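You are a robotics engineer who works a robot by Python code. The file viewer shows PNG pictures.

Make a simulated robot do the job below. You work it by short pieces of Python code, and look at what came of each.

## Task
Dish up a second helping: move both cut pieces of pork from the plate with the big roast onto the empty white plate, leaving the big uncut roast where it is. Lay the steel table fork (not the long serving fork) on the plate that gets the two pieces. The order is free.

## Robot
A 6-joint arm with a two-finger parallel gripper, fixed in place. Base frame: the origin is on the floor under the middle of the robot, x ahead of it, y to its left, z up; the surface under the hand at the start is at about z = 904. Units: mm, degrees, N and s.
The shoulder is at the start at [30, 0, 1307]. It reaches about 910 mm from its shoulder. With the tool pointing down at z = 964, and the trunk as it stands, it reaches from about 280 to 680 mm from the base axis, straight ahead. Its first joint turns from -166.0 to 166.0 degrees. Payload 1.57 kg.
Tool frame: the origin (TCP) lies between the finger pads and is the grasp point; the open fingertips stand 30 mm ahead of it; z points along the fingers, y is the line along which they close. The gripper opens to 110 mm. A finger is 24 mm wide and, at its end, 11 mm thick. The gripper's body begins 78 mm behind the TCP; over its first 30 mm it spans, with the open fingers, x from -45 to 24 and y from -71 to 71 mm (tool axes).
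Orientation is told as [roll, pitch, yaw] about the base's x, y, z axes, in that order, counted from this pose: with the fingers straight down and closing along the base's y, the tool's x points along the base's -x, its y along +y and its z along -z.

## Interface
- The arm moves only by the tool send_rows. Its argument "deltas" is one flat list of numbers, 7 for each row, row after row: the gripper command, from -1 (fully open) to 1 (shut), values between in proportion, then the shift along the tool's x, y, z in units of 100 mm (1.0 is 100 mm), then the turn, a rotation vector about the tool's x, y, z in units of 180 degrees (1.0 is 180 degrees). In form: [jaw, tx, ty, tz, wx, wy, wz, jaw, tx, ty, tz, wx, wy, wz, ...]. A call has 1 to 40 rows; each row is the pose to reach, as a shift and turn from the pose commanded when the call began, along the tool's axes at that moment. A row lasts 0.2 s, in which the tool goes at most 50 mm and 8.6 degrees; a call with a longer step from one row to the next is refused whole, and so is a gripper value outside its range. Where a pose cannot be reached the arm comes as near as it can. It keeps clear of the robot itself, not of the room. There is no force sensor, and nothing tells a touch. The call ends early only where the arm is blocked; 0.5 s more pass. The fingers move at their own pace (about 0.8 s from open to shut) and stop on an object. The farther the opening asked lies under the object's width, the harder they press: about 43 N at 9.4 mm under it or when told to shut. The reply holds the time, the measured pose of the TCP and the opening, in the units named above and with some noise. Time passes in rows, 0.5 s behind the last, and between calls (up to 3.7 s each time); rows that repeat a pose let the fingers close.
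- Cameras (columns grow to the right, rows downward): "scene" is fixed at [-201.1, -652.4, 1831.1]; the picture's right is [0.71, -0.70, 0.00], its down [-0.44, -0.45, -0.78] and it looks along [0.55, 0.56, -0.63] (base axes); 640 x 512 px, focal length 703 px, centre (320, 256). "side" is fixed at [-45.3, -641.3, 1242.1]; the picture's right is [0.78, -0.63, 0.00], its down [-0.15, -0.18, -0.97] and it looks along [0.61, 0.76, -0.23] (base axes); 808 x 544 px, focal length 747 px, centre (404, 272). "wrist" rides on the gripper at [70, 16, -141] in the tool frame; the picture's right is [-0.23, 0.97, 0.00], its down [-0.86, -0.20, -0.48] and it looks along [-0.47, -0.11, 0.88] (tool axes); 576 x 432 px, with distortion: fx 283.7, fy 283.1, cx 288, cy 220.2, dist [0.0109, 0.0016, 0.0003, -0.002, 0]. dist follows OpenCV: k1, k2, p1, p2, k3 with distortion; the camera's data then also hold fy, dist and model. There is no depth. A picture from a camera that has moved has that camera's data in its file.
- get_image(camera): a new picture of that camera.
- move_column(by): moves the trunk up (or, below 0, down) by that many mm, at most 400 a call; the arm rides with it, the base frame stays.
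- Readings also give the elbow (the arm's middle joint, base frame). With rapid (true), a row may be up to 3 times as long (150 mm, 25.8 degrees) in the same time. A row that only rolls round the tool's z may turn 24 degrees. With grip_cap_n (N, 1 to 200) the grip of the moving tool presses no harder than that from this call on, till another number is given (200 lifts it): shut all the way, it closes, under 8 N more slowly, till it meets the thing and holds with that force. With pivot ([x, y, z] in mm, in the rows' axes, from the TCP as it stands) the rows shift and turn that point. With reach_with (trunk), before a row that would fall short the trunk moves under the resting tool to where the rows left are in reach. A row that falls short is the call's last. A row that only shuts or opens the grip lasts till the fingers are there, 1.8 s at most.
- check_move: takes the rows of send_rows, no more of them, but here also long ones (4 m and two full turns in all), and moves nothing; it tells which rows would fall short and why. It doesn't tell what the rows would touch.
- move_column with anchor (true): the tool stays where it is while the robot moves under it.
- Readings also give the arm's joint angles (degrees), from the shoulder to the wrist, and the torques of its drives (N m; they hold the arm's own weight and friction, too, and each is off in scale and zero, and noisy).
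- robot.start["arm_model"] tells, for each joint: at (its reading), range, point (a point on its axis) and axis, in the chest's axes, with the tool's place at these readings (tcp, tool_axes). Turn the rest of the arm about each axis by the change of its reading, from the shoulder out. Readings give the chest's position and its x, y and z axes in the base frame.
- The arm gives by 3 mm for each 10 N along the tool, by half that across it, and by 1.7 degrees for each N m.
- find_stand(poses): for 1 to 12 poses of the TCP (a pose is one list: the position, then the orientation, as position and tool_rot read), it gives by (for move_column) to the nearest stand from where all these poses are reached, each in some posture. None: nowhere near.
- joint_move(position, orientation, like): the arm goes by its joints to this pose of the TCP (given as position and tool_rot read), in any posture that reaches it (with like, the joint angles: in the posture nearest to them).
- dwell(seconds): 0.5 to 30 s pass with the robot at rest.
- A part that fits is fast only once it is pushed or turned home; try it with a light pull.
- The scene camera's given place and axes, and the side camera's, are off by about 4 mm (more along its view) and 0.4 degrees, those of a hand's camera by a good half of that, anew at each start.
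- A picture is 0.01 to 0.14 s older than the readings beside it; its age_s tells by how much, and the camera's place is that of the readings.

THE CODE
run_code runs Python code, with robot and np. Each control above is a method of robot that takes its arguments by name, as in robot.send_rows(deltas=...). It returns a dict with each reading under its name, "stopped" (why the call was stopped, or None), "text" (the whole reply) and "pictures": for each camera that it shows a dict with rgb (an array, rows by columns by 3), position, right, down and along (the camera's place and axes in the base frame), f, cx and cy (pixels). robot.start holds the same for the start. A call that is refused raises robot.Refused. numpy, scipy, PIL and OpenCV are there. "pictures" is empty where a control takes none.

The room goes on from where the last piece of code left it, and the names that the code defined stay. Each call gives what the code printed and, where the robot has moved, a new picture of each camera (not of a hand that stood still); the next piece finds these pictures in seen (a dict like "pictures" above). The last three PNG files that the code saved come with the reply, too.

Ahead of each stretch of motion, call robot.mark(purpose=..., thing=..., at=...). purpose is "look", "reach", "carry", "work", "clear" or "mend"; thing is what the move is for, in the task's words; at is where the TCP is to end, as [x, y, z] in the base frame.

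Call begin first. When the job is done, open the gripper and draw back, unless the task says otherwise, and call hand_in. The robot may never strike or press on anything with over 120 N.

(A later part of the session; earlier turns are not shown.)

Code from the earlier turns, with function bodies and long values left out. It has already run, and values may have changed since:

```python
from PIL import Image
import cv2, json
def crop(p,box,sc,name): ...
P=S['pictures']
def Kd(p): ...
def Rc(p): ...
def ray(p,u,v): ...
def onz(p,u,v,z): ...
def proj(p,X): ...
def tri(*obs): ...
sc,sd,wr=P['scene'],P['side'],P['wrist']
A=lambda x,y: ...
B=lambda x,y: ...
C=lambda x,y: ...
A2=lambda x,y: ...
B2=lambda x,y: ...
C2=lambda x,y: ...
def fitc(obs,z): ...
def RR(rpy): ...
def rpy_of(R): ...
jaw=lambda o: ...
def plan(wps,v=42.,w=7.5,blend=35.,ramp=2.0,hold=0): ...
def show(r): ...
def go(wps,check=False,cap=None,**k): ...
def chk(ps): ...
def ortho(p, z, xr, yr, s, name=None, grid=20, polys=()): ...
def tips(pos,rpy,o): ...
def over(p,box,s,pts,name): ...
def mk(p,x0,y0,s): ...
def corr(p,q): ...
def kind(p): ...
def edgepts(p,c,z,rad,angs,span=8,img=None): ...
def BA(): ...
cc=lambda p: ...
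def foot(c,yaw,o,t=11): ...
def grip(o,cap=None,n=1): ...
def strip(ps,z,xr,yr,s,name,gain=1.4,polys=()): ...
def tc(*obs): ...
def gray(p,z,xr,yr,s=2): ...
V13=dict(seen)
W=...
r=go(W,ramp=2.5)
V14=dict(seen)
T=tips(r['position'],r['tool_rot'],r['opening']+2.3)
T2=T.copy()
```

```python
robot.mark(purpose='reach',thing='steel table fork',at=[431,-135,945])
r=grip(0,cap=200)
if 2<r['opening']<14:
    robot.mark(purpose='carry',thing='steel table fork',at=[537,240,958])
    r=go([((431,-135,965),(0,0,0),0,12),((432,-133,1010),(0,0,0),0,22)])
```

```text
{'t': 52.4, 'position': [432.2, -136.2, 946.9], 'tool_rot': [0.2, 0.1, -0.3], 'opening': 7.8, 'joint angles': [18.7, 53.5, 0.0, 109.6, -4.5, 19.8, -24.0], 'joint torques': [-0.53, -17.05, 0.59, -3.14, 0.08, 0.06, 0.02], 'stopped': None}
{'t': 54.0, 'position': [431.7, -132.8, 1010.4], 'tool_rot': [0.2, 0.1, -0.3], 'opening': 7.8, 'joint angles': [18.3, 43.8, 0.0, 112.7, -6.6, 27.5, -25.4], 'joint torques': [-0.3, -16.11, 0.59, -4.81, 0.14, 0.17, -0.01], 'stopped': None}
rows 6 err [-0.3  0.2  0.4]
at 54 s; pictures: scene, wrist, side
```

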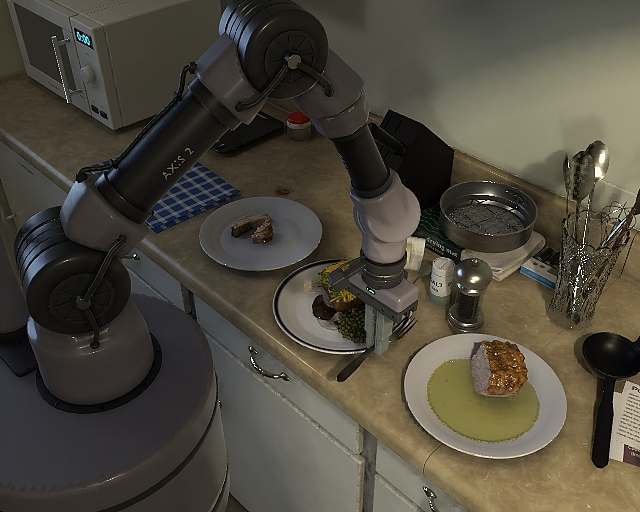

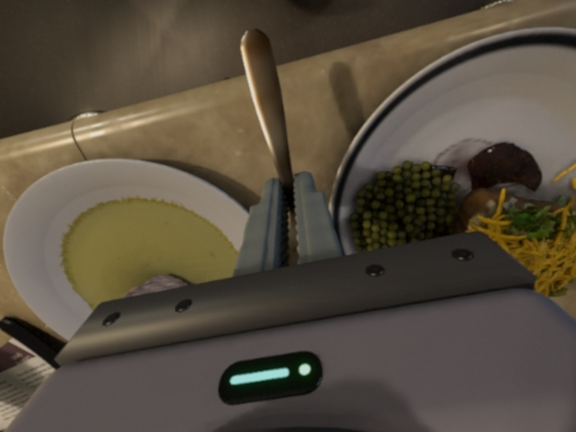

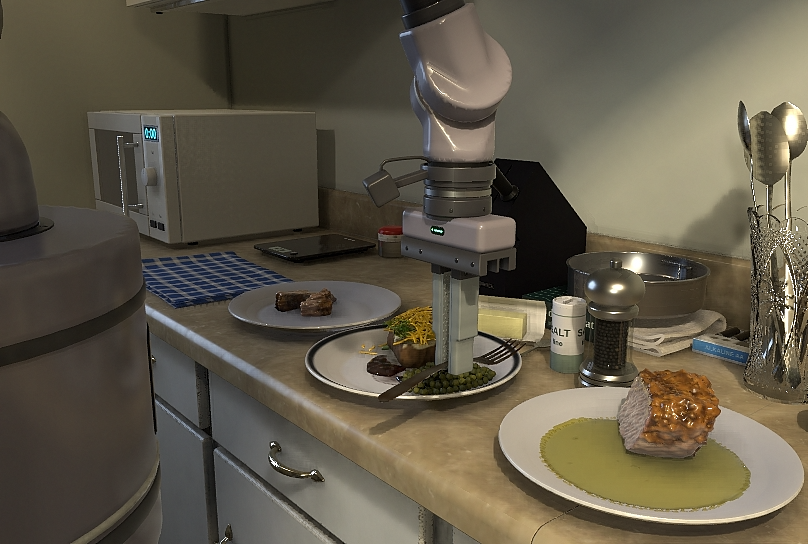

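```python
V15=dict(seen); r15=r
crop(V15['side'],(370,325,530,415),8,'a.png')
crop(V15['scene'],(325,300,430,390),10,'b.png')
```

```text
at 54 s; pictures: a.png, b.png
```

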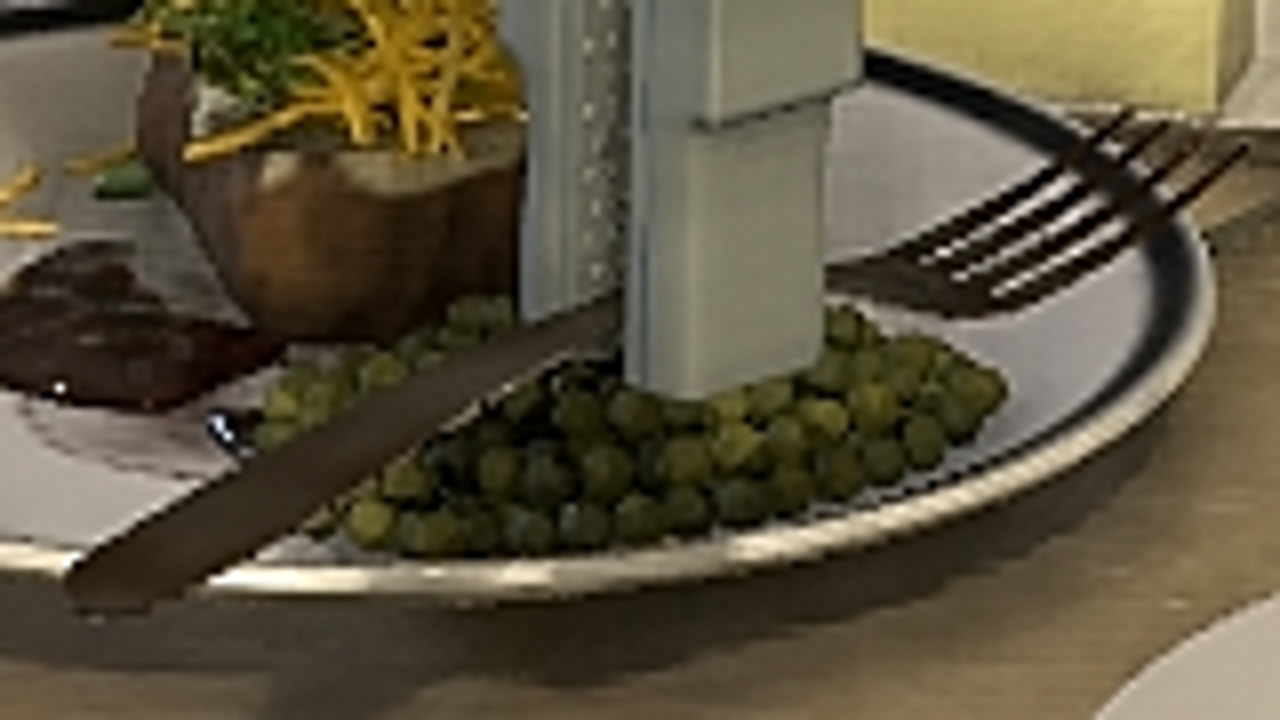

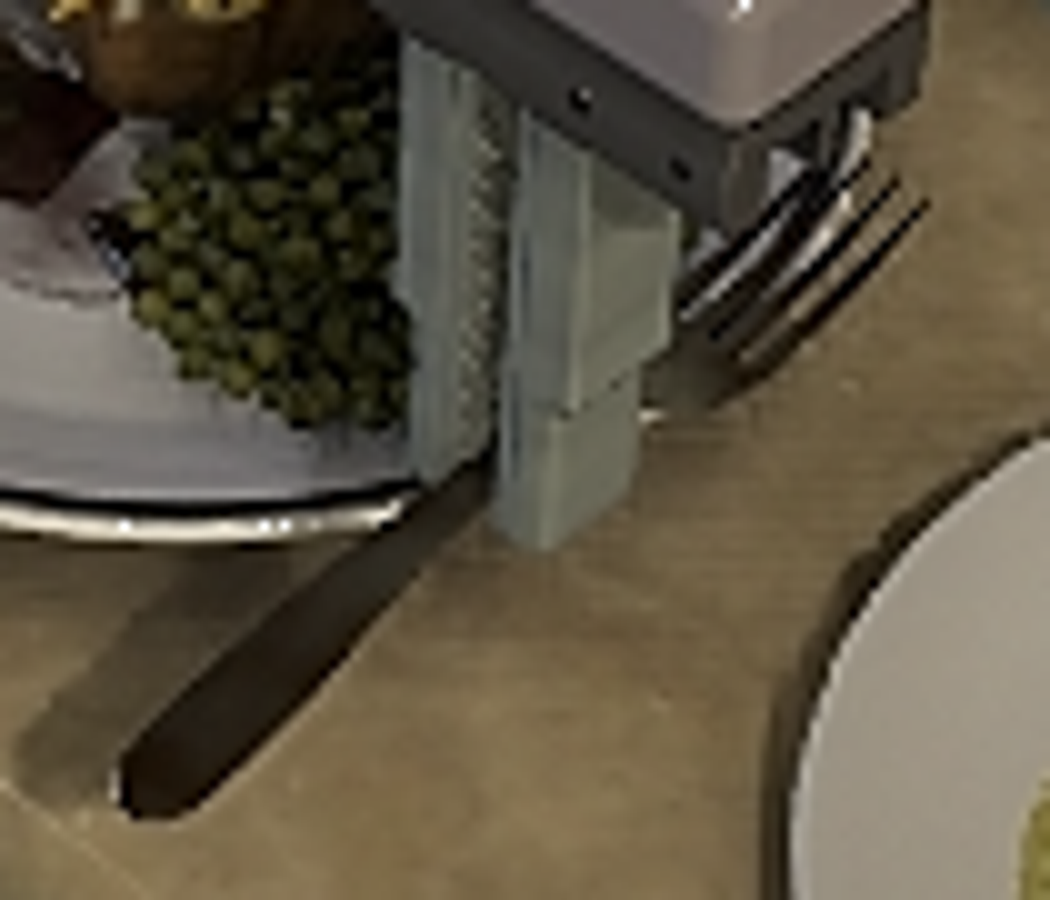

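```python
Sg=mk(sd,370,325,8); Cg=mk(sc,325,300,10)
end=tc(Sg(78,603),Cg(130,812),(V15['wrist'],254,29)); tipR=tc(Sg(1250,145),Cg(930,202)); tip3=tc(Sg(1210,130),Cg(900,177)); root=tc(Sg(990,297),Cg(738,358))
print(end,tipR,tip3,root)
Rt=RR(r15['tool_rot']); pt=np.array(r15['position'])
F={k:Rt.T@(v-pt) for k,v in dict(end=end[0]-[0,0,1],tipR=tipR[0]-[0,0,.7],tipL=tipR[0]+[0,21,-.7],bowlR=root[0]+[0,-6,-2],bowlL=root[0]+[0,19,-2]).items()}
print({k:v.round(1) for k,v in F.items()})
pc=np.array([545,296.]); prof=lambda r:np.interp(r,[0,86.5,104,132],[919.5,919.5,927.5,934])
for pit in (4,5,6,7,8):
    Rp=RR([0,pit,2]); p=np.array([535,243,960.])
    out={k:(round(float(np.linalg.norm((p+Rp@v)[:2]-pc))),round(float((p+Rp@v)[2]-prof(np.linalg.norm((p+Rp@v)[:2]-pc))),1)) for k,v in F.items()}
    print(pit,out)
```

```text
(array([ 340.2, -130.8,  969.9]), [1.0, 1.2, 1.2]) (array([ 521.2, -145.8,  990.7]), [0.7, 0.7]) (array([ 522.4, -138.1,  990.5]), [0.5, 0.5]) (array([ 480.3, -139. ,  977.3]), [0.7, 0.7])
{'end': array([91.4,  1.4, 41.7]), 'tipR': array([-89.6, -12.6,  20.2]), 'tipL': array([-89.5,   8.4,  20.3]), 'bowlR': array([-48.7, -12.1,  35. ]), 'bowlL': array([-48.6,  12.9,  35.1])}
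4 {'end': (118, -5.9), 'tipR': (100, 7.8), 'tipL': (88, 13.4), 'bowlR': (73, 2.2), 'bowlL': (52, 2.1)}
5 {'end': (118, -4.3), 'tipR': (100, 6.4), 'tipL': (88, 12.0), 'bowlR': (73, 1.4), 'bowlL': (52, 1.3)}
6 {'end': (119, -2.8), 'tipR': (100, 5.1), 'tipL': (87, 10.7), 'bowlR': (73, 0.6), 'bowlL': (51, 0.6)}
7 {'end': (119, -1.3), 'tipR': (99, 3.8), 'tipL': (87, 9.4), 'bowlR': (72, -0.2), 'bowlL': (51, -0.2)}
8 {'end': (120, 0.3), 'tipR': (99, 2.5), 'tipL': (86, 8.0), 'bowlR': (72, -0.9), 'bowlL': (51, -1.0)}
at 54 s; pictures: none, as the robot has not moved
```

```python
robot.mark(purpose='carry',thing='steel table fork',at=[537,243,961])
W=[((445,-85,1048),(0,1,0),0,35),((527,205,1048),(0,6.5,2),0,42),((537,243,1000),(0,7.3,2),0,28),((537,243,960.5),(0,7.3,2),0,11)]
r=go(W,ramp=3)
```

```text
{'t': 58.0, 'position': [538.1, 242.1, 961.7], 'tool_rot': [0.0, 7.1, 1.8], 'opening': 7.8, 'joint angles': [-24.3, 69.5, 0.0, 63.6, -13.6, 62.6, 3.3], 'joint torques': [-1.45, -21.44, 0.9, -6.79, -0.02, 0.33, 0.08], 'stopped': None}
rows 18 err [ 1.1 -0.9  1.2]
at 58 s; pictures: scene, wrist, side
```

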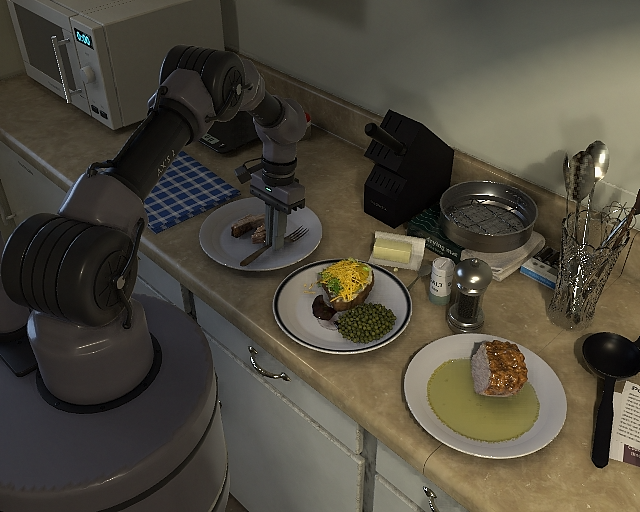

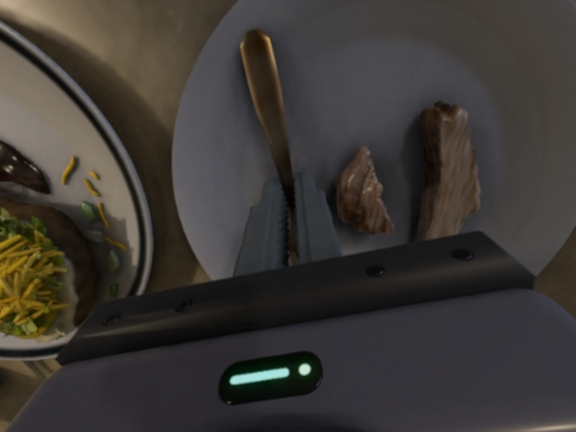

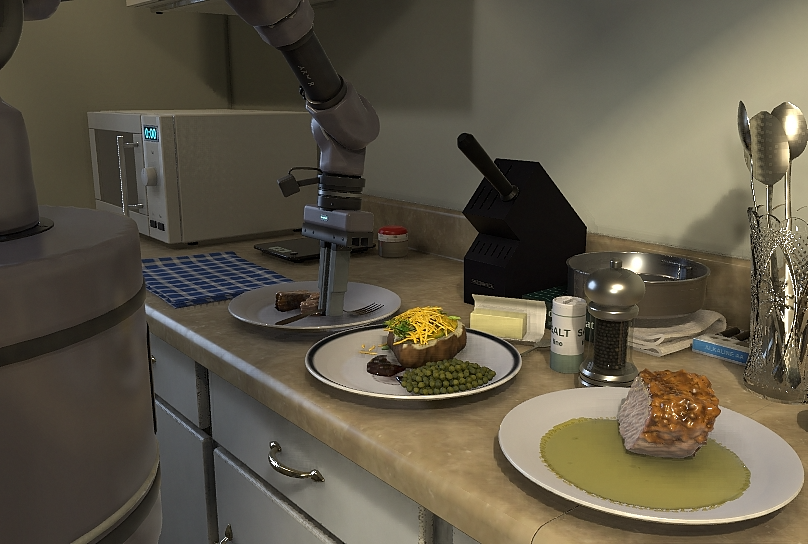

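```python
robot.mark(purpose='clear',thing='steel table fork',at=[470,243,1120])
r=grip(23)
if r['opening']>18:
    r=go([((538,243,1010),(0,6,2),23,22),((470,243,1120),(0,0,0),110,35)],ramp=2)
```

```text
{'t': 58.5, 'position': [538.1, 242.2, 961.8], 'tool_rot': [0.0, 7.1, 1.8], 'opening': 22.9, 'joint angles': [-24.3, 69.6, 0.0, 63.6, -13.6, 62.7, 3.3], 'joint torques': [-0.86, -21.91, 0.95, -6.52, 0.02, 0.22, 0.03], 'stopped': None}
{'t': 60.5, 'position': [471.2, 243.6, 1120.2], 'tool_rot': [0.3, 0.0, 0.2], 'opening': 110.0, 'joint angles': [-28.9, 38.9, 0.0, 93.6, -14.3, 55.2, 13.8], 'joint torques': [-0.64, -17.18, 0.97, -6.76, -0.01, 0.09, 0.03], 'stopped': None}
rows 8 err [1.2 0.6 0.2]
at 60 s; pictures: scene, wrist, side
```

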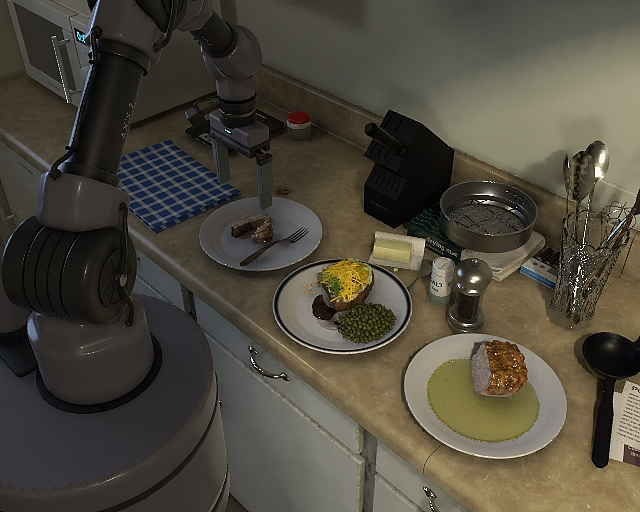

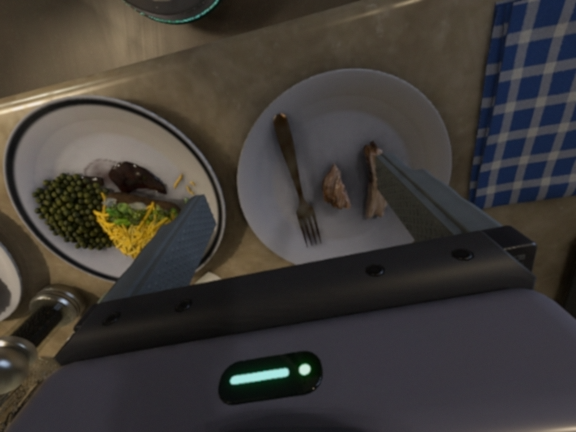

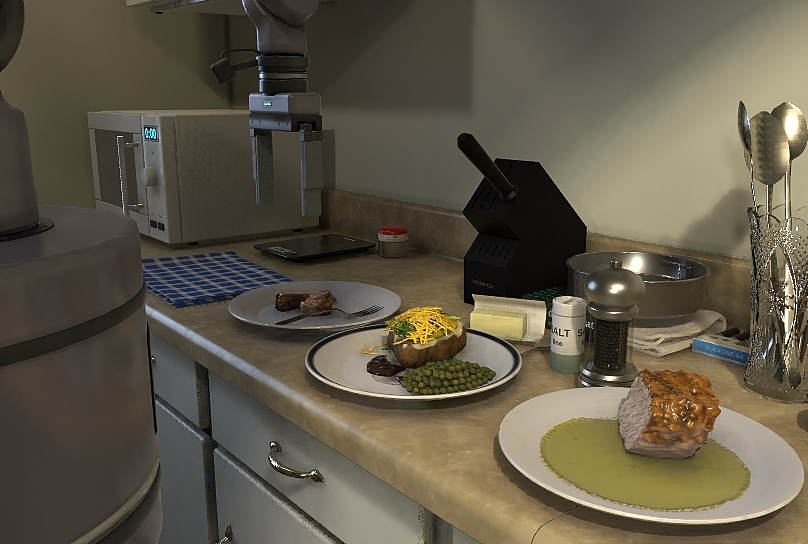

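```python
E={k:robot.get_image(camera=k)['pictures'][k] for k in('scene','side')}
ds=[]
for k in('scene','side'):
    a=cv2.GaussianBlur(np.asarray(E[k]['rgb']).astype(np.float32),(0,0),1); b=cv2.GaussianBlur(np.asarray(P[k]['rgb']).astype(np.float32),(0,0),1)
    ds.append(Image.fromarray(np.clip(np.abs(a-b)*5,0,255).astype(np.uint8)))
o=Image.new('RGB',(1448,544)); o.paste(ds[0],(0,0)); o.paste(ds[1],(640,0)); o.save('a.png')
Image.fromarray(np.clip(np.asarray(E['side']['rgb'])*1.6,0,255).astype(np.uint8)).crop((220,265,420,345)).resize((1400,560),Image.BICUBIC).save('b.png')
crop(E['scene'],(190,185,600,475),3,'c.png')
```

```text
at 60 s; pictures: a.png, b.png, c.png
```

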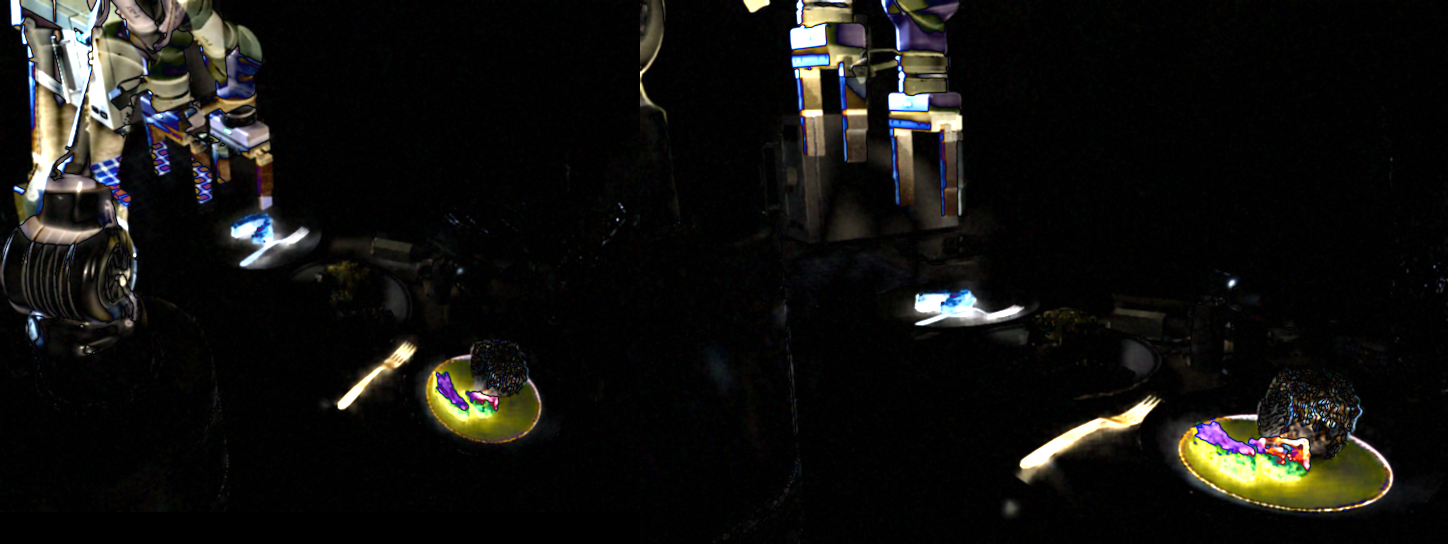

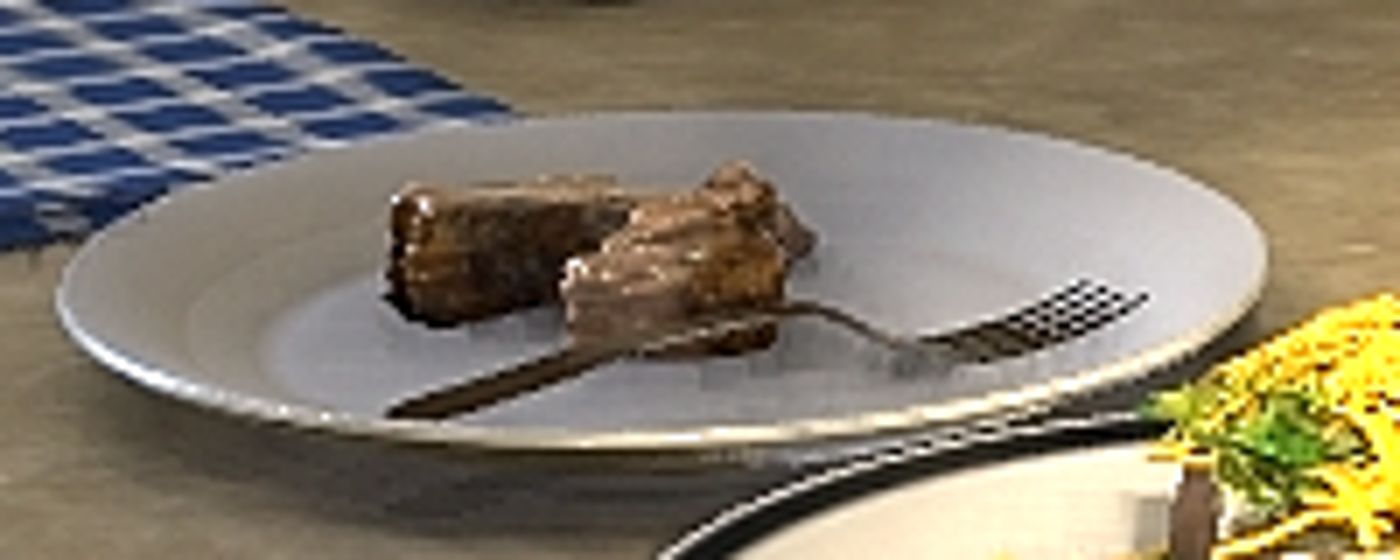

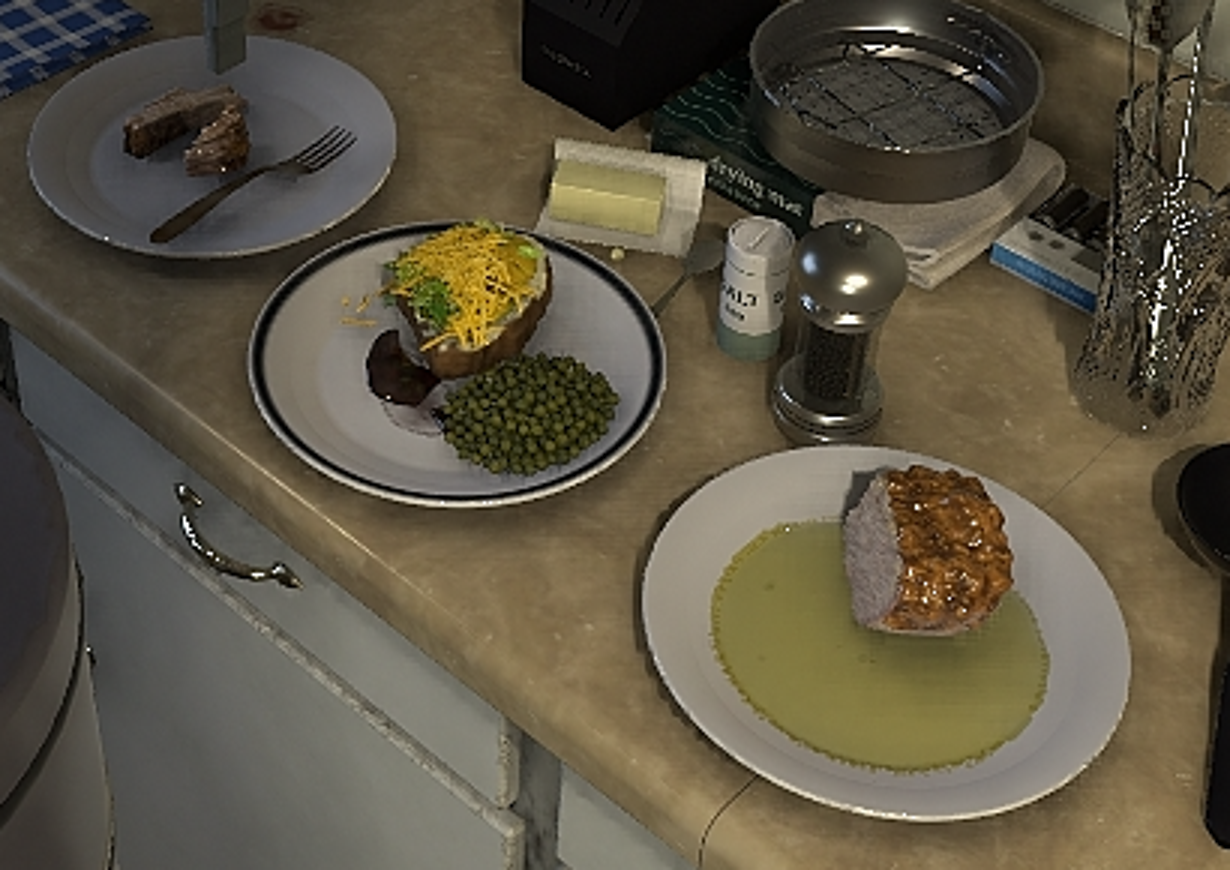

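Request:
hand_in()

```text
Handed in.
```

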